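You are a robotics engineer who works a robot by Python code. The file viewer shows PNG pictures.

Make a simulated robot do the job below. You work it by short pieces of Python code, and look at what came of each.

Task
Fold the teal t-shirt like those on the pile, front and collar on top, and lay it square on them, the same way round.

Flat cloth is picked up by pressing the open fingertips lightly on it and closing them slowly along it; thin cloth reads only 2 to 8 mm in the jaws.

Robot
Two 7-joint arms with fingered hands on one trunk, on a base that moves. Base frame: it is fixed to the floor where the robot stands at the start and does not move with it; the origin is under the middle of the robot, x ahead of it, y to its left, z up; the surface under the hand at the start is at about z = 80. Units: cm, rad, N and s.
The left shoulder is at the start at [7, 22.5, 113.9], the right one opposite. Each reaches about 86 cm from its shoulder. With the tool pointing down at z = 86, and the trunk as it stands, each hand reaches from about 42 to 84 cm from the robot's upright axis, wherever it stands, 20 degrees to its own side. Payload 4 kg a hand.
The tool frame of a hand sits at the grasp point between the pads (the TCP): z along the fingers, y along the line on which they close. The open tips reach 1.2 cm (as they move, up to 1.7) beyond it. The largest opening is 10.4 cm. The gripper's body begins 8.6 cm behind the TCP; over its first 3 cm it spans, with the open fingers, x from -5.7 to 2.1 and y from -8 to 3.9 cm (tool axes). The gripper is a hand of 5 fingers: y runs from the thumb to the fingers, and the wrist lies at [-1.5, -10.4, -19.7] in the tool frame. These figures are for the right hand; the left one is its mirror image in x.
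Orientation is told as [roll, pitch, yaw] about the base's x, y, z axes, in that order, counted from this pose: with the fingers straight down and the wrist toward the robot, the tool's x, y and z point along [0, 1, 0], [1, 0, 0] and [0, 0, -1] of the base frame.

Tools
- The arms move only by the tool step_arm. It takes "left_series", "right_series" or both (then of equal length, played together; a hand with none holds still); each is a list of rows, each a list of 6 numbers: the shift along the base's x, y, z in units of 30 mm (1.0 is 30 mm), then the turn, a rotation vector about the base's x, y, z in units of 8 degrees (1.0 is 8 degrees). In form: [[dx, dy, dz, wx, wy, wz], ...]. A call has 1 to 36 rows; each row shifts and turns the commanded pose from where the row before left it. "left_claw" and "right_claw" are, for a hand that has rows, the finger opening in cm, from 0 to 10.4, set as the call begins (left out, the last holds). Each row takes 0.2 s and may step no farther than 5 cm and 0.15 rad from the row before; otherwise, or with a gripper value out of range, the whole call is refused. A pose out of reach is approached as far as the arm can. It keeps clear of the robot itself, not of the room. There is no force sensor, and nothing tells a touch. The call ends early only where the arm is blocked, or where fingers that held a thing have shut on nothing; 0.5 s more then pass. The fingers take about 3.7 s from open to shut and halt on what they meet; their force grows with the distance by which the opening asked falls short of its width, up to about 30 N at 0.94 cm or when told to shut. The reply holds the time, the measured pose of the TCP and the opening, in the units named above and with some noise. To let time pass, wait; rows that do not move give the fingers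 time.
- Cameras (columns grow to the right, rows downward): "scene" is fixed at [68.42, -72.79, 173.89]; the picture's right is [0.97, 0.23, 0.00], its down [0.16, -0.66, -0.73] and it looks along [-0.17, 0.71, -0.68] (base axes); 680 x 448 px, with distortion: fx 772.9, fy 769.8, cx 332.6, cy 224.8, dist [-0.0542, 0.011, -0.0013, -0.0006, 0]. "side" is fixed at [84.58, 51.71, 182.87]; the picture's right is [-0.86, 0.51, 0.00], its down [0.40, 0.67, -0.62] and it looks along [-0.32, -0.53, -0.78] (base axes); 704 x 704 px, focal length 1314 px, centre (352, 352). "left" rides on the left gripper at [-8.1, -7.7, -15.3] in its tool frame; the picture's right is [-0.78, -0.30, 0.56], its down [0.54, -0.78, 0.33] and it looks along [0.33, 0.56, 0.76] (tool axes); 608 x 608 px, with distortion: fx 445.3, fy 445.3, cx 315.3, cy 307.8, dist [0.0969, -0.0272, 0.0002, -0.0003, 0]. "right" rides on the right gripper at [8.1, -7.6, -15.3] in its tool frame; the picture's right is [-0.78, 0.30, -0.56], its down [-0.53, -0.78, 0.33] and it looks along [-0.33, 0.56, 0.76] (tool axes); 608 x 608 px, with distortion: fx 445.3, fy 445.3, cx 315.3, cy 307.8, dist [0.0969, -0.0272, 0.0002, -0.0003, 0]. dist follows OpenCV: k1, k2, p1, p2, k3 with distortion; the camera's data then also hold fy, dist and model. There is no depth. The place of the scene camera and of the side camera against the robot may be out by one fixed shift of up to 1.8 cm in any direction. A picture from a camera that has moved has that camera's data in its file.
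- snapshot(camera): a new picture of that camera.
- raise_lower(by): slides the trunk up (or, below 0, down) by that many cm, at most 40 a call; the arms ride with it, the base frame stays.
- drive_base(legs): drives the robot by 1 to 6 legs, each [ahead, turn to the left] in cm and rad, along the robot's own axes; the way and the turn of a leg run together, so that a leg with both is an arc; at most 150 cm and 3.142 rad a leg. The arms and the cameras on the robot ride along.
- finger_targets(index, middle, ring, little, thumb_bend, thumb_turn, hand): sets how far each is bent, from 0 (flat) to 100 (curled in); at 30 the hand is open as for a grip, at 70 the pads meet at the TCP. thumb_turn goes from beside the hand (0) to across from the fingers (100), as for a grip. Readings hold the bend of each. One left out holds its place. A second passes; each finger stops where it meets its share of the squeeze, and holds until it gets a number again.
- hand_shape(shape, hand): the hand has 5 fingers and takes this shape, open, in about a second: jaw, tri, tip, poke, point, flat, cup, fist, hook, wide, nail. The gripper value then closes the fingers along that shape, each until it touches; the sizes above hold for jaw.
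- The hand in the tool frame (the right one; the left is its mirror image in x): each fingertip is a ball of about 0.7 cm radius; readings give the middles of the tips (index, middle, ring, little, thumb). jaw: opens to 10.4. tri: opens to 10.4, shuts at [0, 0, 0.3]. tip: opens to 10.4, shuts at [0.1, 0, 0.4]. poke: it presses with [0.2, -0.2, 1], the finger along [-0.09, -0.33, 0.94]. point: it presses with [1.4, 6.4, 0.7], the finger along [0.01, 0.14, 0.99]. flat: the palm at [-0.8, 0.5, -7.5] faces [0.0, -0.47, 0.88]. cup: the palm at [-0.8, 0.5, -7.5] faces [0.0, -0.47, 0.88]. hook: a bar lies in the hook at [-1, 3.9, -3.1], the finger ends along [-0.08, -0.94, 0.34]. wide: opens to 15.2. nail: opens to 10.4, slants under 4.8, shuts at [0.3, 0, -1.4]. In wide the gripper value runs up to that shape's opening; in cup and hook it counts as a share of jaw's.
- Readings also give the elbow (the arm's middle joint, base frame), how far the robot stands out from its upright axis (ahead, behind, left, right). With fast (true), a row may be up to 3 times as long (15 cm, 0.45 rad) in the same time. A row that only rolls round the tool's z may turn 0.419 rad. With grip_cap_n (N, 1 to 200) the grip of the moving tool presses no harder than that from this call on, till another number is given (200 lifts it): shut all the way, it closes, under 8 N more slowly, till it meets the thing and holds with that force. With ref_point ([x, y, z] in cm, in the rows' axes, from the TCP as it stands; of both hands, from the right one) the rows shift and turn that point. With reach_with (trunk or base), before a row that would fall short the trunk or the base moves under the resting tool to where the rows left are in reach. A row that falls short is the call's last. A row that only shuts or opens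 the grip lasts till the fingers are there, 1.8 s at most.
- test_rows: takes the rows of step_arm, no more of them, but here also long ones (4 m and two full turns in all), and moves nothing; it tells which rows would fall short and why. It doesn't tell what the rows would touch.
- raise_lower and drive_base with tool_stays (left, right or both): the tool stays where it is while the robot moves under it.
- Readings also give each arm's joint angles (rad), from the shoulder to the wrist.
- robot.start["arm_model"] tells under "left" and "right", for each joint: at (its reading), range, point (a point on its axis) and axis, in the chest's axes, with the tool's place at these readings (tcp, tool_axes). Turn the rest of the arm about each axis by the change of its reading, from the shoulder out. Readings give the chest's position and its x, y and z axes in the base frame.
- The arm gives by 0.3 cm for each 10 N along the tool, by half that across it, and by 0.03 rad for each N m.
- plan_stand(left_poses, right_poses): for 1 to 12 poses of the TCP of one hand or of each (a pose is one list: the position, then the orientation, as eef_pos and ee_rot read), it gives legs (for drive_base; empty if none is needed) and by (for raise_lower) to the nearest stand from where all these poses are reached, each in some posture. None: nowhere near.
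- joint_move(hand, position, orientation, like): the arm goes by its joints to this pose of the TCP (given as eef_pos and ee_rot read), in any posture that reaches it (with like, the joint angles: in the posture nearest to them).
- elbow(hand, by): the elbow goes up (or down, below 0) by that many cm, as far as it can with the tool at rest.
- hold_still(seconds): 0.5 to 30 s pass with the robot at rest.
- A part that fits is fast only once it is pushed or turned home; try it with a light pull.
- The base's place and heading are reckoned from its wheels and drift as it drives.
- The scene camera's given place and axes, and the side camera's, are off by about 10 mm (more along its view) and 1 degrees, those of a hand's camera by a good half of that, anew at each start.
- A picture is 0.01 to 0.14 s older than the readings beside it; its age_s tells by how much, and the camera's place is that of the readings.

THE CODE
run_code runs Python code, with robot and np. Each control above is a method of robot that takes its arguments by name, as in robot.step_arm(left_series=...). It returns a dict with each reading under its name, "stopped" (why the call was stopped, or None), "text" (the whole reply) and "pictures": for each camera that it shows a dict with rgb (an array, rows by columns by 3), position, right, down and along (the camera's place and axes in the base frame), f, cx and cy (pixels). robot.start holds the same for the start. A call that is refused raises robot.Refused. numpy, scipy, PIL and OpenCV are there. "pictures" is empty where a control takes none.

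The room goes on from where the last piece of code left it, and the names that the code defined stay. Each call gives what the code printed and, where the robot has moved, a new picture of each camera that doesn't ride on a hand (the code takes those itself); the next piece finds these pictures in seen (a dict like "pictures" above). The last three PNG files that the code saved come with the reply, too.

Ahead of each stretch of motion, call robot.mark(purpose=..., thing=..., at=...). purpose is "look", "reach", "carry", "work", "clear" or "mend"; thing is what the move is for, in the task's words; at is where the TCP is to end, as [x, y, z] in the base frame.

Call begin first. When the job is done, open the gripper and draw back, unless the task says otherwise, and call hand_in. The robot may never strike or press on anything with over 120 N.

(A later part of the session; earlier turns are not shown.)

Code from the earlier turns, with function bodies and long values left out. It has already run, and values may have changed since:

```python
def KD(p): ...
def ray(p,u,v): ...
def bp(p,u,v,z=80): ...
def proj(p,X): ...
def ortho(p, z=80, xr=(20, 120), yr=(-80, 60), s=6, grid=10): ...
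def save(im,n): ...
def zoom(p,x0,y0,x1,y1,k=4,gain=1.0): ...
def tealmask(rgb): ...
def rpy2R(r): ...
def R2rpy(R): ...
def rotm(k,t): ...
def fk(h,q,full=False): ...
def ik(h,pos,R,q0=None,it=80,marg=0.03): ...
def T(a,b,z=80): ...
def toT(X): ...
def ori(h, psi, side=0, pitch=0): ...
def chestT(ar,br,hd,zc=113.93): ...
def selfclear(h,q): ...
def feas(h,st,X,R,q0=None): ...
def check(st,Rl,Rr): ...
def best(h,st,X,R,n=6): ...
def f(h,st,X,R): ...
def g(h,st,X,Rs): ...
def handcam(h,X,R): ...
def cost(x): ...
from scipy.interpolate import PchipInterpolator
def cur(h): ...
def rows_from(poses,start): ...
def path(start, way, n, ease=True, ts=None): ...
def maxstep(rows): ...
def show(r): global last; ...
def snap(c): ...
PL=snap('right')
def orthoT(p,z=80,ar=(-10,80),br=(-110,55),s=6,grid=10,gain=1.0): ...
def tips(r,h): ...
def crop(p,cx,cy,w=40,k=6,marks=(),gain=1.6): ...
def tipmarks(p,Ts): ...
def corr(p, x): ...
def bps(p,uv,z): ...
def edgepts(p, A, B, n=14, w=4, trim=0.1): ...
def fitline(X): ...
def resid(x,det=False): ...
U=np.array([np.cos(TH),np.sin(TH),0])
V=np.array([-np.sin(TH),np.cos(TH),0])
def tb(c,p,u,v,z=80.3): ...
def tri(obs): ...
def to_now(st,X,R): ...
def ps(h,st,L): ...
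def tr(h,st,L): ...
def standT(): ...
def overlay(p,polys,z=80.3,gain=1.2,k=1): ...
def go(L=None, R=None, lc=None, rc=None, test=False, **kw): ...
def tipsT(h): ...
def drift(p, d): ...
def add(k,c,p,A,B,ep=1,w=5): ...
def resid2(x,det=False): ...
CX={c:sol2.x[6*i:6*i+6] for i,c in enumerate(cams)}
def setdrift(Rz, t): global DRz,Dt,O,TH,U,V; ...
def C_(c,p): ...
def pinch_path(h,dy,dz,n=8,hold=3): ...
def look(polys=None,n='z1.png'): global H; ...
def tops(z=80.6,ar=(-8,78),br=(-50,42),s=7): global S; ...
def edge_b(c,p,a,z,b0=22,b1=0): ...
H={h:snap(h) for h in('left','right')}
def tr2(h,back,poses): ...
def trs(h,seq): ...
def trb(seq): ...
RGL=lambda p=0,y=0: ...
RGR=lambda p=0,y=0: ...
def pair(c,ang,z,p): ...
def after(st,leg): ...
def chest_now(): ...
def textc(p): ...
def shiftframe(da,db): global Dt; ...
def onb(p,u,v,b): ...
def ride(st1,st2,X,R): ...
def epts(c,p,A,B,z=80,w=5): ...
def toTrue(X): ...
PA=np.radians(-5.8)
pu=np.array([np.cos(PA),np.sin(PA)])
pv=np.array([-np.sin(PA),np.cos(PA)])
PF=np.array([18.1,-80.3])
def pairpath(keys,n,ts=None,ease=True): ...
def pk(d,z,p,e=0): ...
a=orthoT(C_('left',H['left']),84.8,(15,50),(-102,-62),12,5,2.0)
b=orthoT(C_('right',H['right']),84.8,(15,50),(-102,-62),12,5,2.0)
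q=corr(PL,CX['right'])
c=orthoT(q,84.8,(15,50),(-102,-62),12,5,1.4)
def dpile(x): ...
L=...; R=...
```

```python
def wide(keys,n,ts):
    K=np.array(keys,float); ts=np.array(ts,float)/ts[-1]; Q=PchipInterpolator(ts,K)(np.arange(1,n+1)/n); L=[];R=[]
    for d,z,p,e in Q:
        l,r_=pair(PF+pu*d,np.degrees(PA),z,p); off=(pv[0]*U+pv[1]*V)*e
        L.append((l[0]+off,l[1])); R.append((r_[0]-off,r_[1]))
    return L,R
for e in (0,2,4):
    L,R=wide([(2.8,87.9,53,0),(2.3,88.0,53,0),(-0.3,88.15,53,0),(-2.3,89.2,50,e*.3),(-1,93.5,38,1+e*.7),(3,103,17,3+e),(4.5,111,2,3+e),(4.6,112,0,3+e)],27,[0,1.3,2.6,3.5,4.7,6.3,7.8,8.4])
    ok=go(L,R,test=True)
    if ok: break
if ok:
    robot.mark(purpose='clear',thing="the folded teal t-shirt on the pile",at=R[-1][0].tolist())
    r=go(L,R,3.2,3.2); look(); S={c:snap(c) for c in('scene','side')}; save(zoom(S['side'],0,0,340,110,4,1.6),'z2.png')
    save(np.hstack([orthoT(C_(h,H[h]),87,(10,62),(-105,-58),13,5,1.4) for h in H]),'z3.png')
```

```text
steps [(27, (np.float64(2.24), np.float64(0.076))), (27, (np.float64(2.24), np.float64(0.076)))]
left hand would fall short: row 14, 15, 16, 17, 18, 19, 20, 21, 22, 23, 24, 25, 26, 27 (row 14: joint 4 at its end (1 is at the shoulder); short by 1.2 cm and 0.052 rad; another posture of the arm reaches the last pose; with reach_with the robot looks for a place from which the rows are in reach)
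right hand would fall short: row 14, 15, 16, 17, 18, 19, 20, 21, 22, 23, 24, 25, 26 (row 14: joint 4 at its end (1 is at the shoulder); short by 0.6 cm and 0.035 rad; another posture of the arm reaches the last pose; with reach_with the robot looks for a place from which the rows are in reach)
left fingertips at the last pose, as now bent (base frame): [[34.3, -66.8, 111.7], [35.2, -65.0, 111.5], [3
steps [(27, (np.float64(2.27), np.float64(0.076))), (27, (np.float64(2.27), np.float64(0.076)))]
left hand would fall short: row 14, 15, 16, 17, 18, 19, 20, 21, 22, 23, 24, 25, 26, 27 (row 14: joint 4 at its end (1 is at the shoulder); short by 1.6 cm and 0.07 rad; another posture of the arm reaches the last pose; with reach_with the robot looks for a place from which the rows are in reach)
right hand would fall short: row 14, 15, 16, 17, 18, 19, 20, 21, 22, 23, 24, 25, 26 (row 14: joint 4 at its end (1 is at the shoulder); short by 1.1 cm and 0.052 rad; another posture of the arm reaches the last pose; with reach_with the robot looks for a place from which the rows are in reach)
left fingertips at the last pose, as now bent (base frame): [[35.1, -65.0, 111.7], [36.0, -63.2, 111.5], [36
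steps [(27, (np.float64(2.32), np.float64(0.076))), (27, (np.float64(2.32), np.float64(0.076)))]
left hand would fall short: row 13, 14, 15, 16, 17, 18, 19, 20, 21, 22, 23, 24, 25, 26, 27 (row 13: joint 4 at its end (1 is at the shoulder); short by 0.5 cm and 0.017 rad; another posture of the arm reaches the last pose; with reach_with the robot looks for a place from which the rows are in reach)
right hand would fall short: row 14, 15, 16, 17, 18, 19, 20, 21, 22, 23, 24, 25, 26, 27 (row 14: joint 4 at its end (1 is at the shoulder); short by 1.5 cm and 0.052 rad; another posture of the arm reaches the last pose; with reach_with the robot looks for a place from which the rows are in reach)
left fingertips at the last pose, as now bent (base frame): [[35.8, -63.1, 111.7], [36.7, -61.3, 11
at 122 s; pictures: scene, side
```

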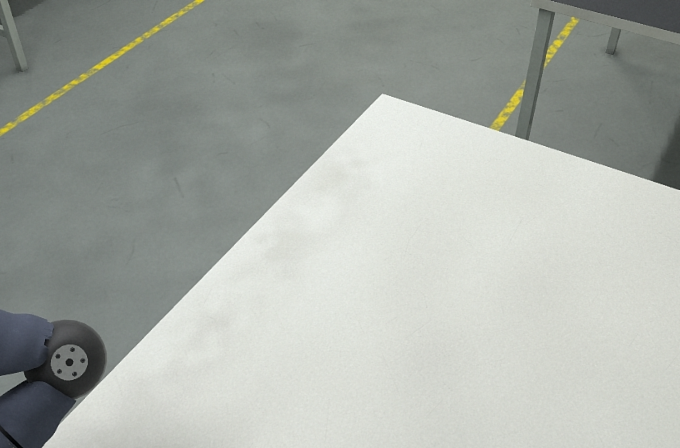

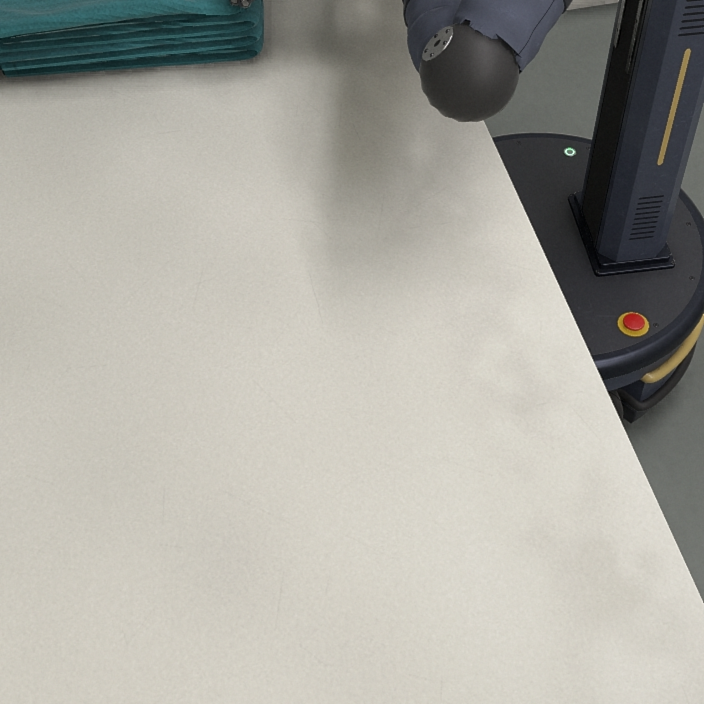

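```python
for dd in (0,2,4):
    L,R=wide([(2.8,87.9,53,0),(2.3,88.0,53,0),(-0.3,88.1,53,0),(-2.0,88.7,54,0),(0+dd*.3,92.5,54,0),(6+dd,99,40,.5),(8+dd,107,15,1.5),(7+dd*.5,113,0,2)],29,[0,1.3,2.6,3.5,4.6,6.2,7.8,9.2])
    ok=go(L,R,test=True)
    if ok: break
if ok:
    robot.mark(purpose='clear',thing="the folded teal t-shirt on the pile",at=R[-1][0].tolist())
    r=go(L,R,3.2,3.2); look(); S={c:snap(c) for c in('scene','side')}; save(zoom(S['side'],0,0,340,110,4,1.6),'z2.png')
    save(np.hstack([orthoT(C_(h,H[h]),87,(10,62),(-105,-58),13,5,1.4) for h in H]),'z3.png')
```

```text
steps [(29, (np.float64(1.91), np.float64(0.096))), (29, (np.float64(1.91), np.float64(0.096)))]
steps [(29, (np.float64(1.91), np.float64(0.096))), (29, (np.float64(1.91), np.float64(0.096)))]
stopped None clock 129.3 base [-16.82, -59.51, -0.395] chest z 113.82
left T [ 26.23 -69.35 113.05] rot [-0.084, 0.002, -0.464] gap 3.3 elbow [29.3, -32.1, 119.8]
right T [ 23.84 -92.84 113.  ] rot [0.091, -0.002, -0.321] gap 3.43 elbow [-2.4, -110.8, 119.5]
left meas-cmd [-0.02 -0.09  0.05] bend [58.0, 57.0, 58.0, 58.0, 57.0, 100.0]
right meas-cmd [-0.03 -0.08  0.  ] bend [58.0, 58.0, 58.0, 58.0, 57.0, 100.0]
at 129 s; pictures: scene, side, z1.png, z2.png, z3.png
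```

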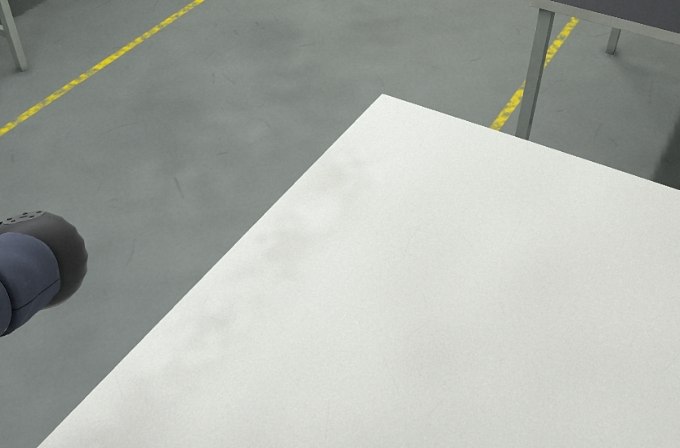

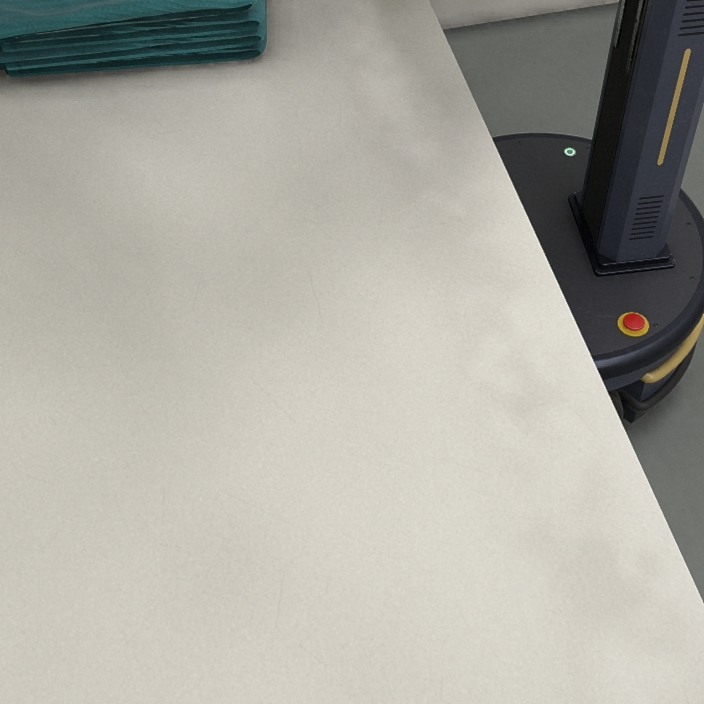

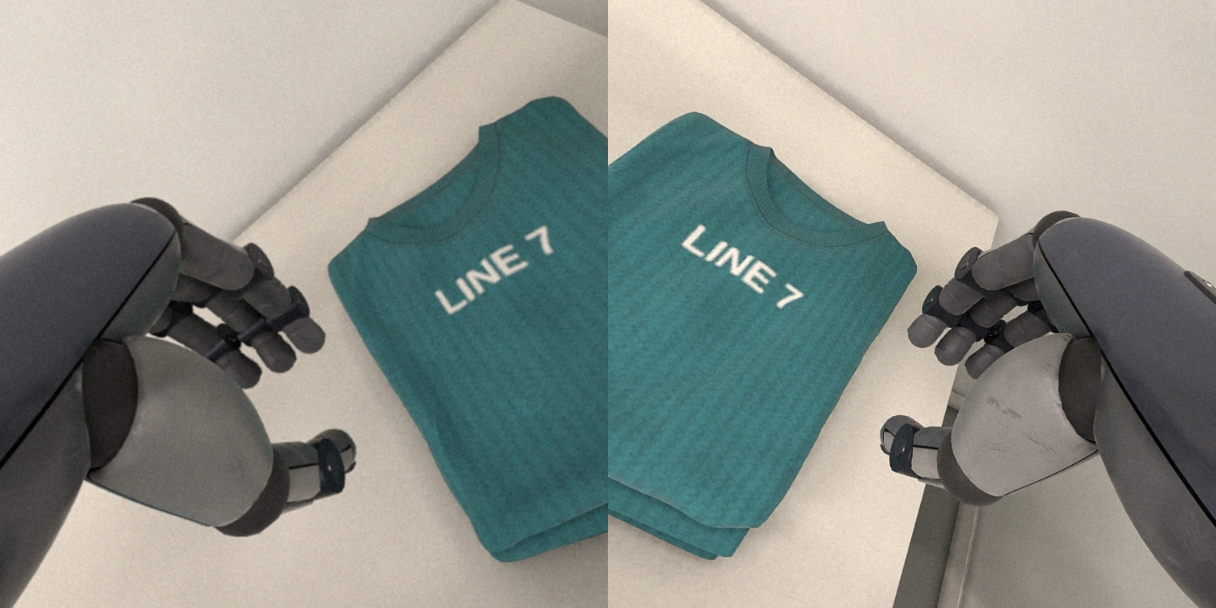

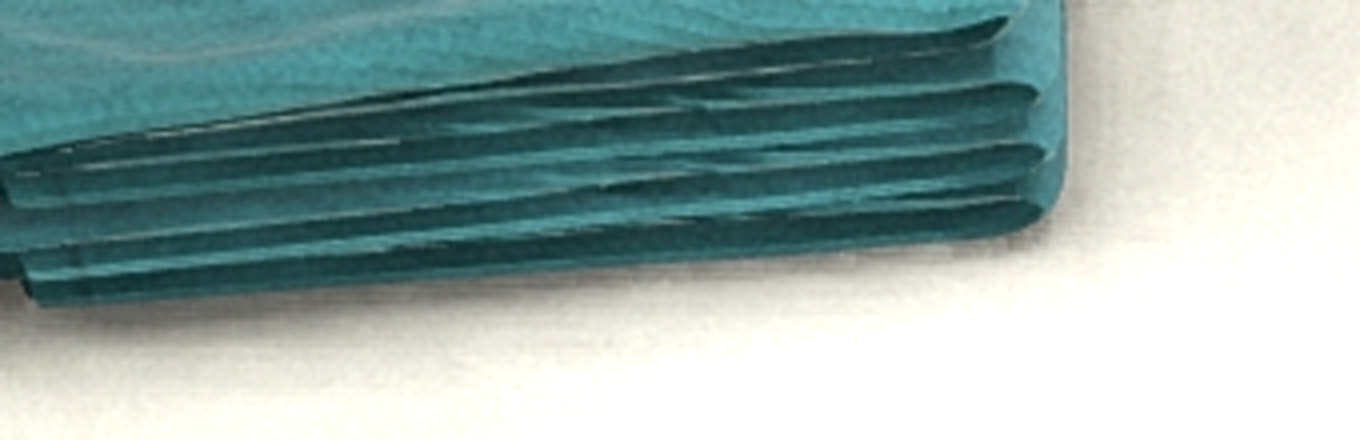

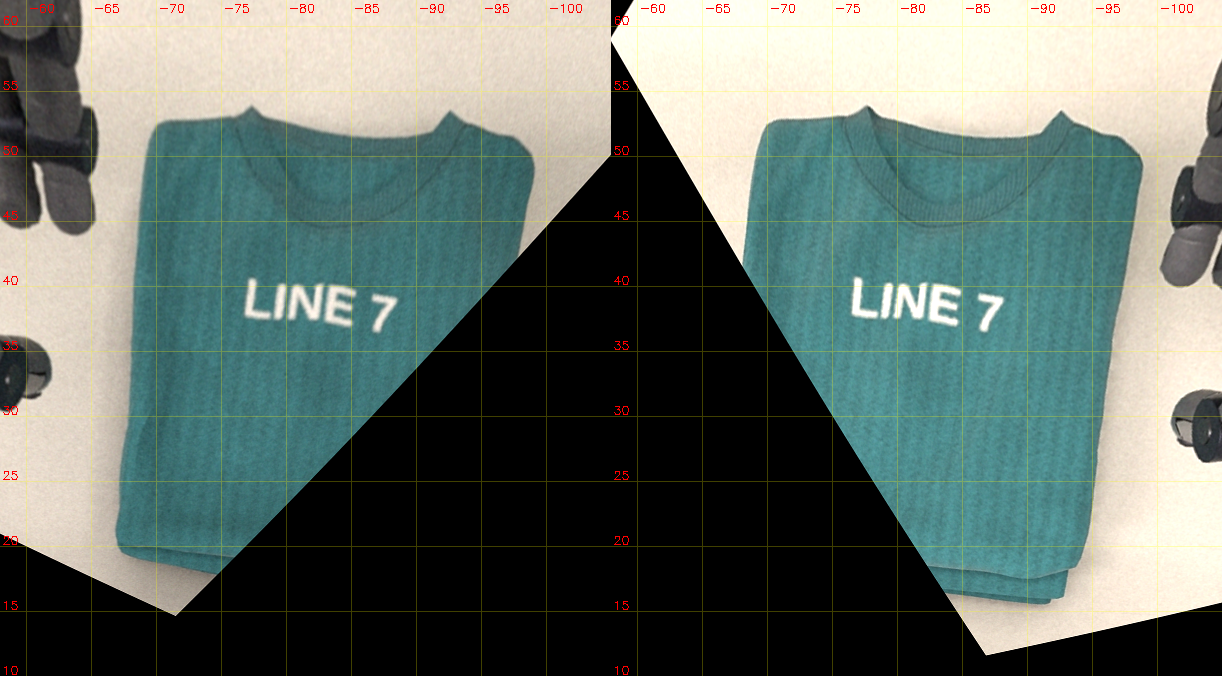

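```python
print('far edge R',epts('right',H['right'],(100,2),(385,213)).tolist())
print('far edge L',epts('left',H['left'],(497,2),(238,235)).tolist())
print('right edge',epts('right',H['right'],(312,505),(285,606)).tolist())
pl,pr=C_('left',H['left']),C_('right',H['right'])
for nm,a_,b_ in [('L collar tip',(370,217),(162,147)),('R collar tip',(479,126),(275,221)),('text L',(448,315),(74,241)),('text 7',(549,255),(174,308))]:
    X,e=tri([(pl,*a_),(pr,*b_)]); print(nm,toT(X).round(1),dpile(toT(X)),e)
print('own near edge',[dpile(tb('left',H['left'],*q,86.3)).tolist() for q in ((495,556),(560,523),(606,503))],[dpile(tb('right',H['right'],*q,86.3)).tolist() for q in ((2,479),(60,505),(105,526),(150,527))])
print('pile near edge',[dpile(tb('left',H['left'],*q,84)).tolist() for q in ((506,562),(560,546),(606,530))],[dpile(tb('right',H['right'],*q,84)).tolist() for q in ((2,504),(60,533),(112,556),(132,553))])
print('own sides',[dpile(tb('left',H['left'],*q,86.3)).tolist() for q in ((328,268),(385,375),(480,538))],[dpile(tb('right',H['right'],*q,86.3)).tolist() for q in ((308,270),(240,375),(175,497))])
save(np.hstack([zoom(H['left'],310,80,608,580,2,1.5),zoom(H['right'],0,80,330,580,2,1.5)]),'z1.png')
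```

```text
far edge R [[75.48, -65.07], [75.35, -73.08], [75.18, -81.14], [75.01, -89.22], [74.84, -97.35], [74.65, -105.5]]
far edge L [[74.82, -105.4], [75.0, -97.34], [75.07, -89.29], [75.08, -81.27], [75.32, -73.28], [75.48, -65.31]]
right edge [[24.95, -111.0], [23.42, -110.96], [21.9, -110.95], [20.37, -110.93], [18.84, -110.88], [17.31, -110.85]]
L collar tip [ 54.1 -77.6  86.7] [35.6  6.4] [[-0.1, -0.1], [-0.0, 0.1]]
R collar tip [ 53.4 -92.6  87.1] [36.3 -8.7] [[0.2, 0.2], [0.1, -0.2]]
text L [ 37.4 -76.7  88. ] [18.8  5.6] [[-1.1, -1.6], [-1.3, 1.6]]
text 7 [ 36.9 -87.1  86.1] [19.4 -4.8] [[-0.7, -1.0], [-0.6, 0.9]]
own near edge [[0.6, 13.3], [0.7, 7.9], [0.6, 4.4]] [[0.5, -2.2], [0.6, -6.6], [0.5, -10.3], [1.7, -13.5]]
pile near edge [[-0.0, 13.2], [-0.5, 9.0], [-0.8, 5.6]] [[-0.8, -3.1], [-1.0, -7.8], [-1.0, -12.4], [-0.2, -13.7]]
own sides [[33.3, 13.8], [17.6, 14.0], [2.0, 13.7]] [[33.6, -15.4], [16.9, -14.1], [4.4, -14.1]]
at 129 s; pictures: z1.png
```

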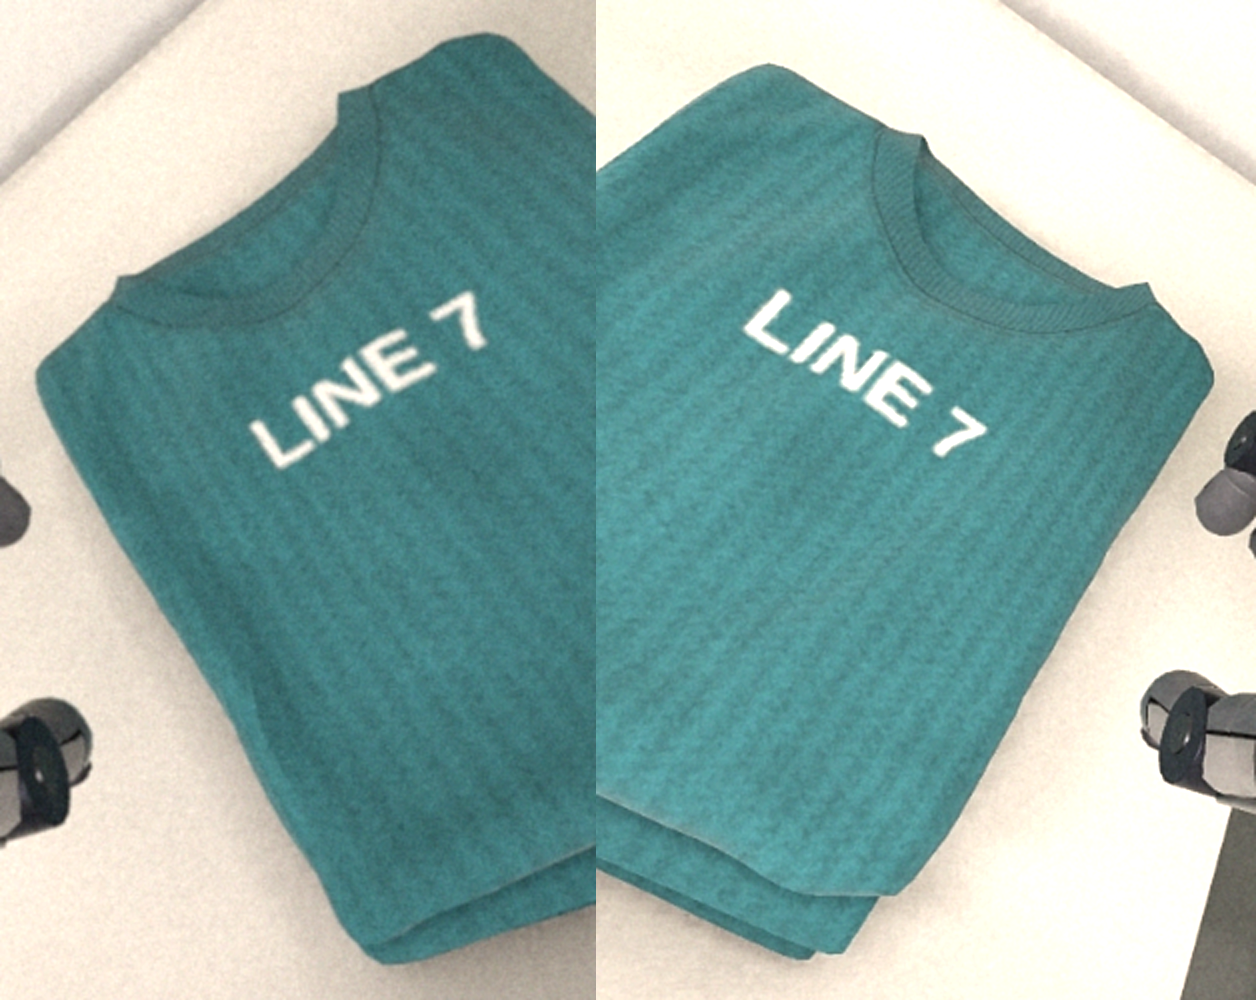

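```python
L,R=wide([(7,113,0,2),(-1,116,0,6)],13,[0,1])
if go(L,R,test=True):
    robot.mark(purpose='clear',thing="the folded teal t-shirt on the pile",at=R[-1][0].tolist())
    r=go(L,R,10.4,10.4); look()
```

```text
steps [(13, (np.float64(0.73), np.float64(0.0))), (13, (np.float64(0.73), np.float64(0.0)))]
steps [(13, (np.float64(0.73), np.float64(0.0))), (13, (np.float64(0.73), np.float64(0.0)))]
stopped None clock 132.3 base [-16.82, -59.51, -0.395] chest z 113.79
left T [ 18.66 -64.5  116.07] rot [-0.086, 0.0, -0.464] gap 9.65 elbow [26.8, -26.5, 121.0]
right T [ 15.33 -95.96 116.04] rot [0.091, -0.003, -0.321] gap 10.4 elbow [-7.5, -113.1, 120.5]
left meas-cmd [-0.05 -0.03  0.07] bend [33.0, 30.0, 30.0, 30.0, 34.0, 97.0]
right meas-cmd [-0.17 -0.03  0.04] bend [30.0, 30.0, 30.0, 32.0, 30.0, 97.0]
at 133 s; pictures: scene, side, z1.png
```

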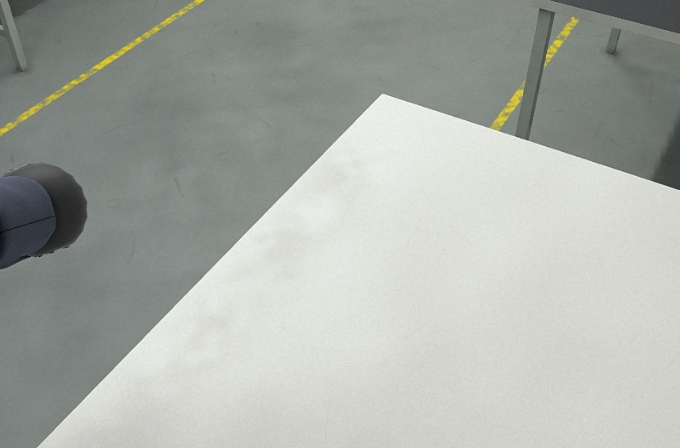

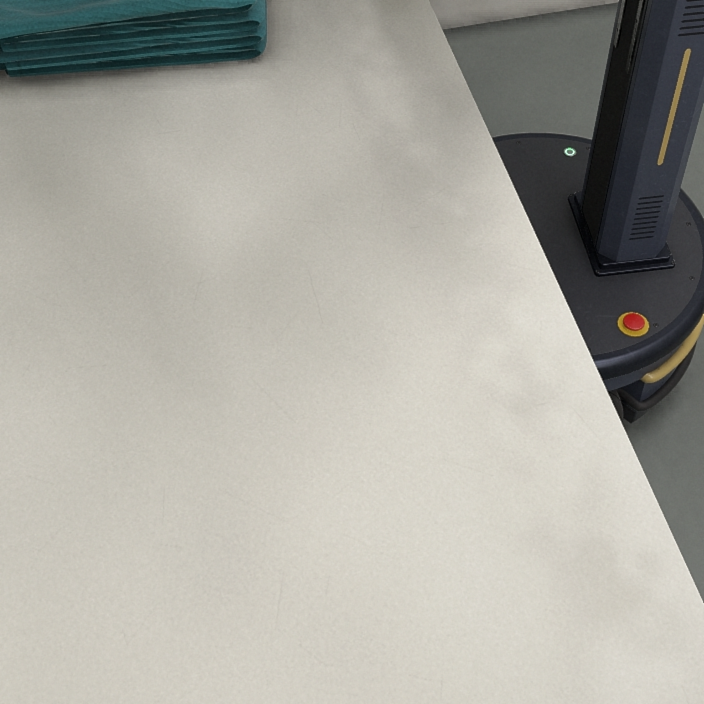

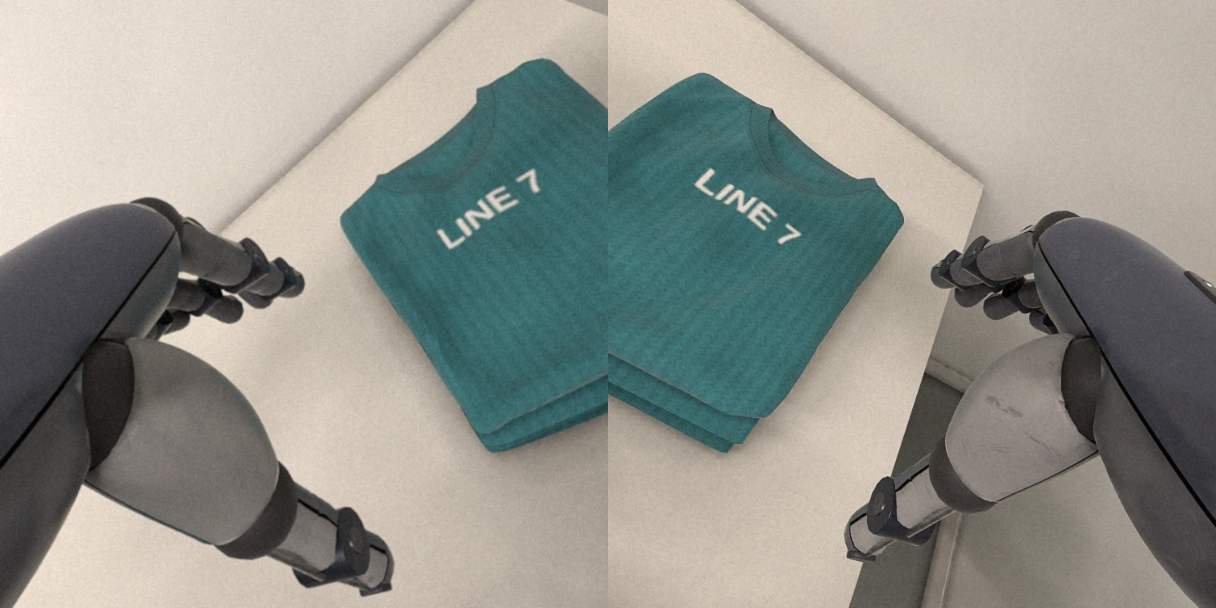

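Request:
hand_in()

```text
Handed in.
```

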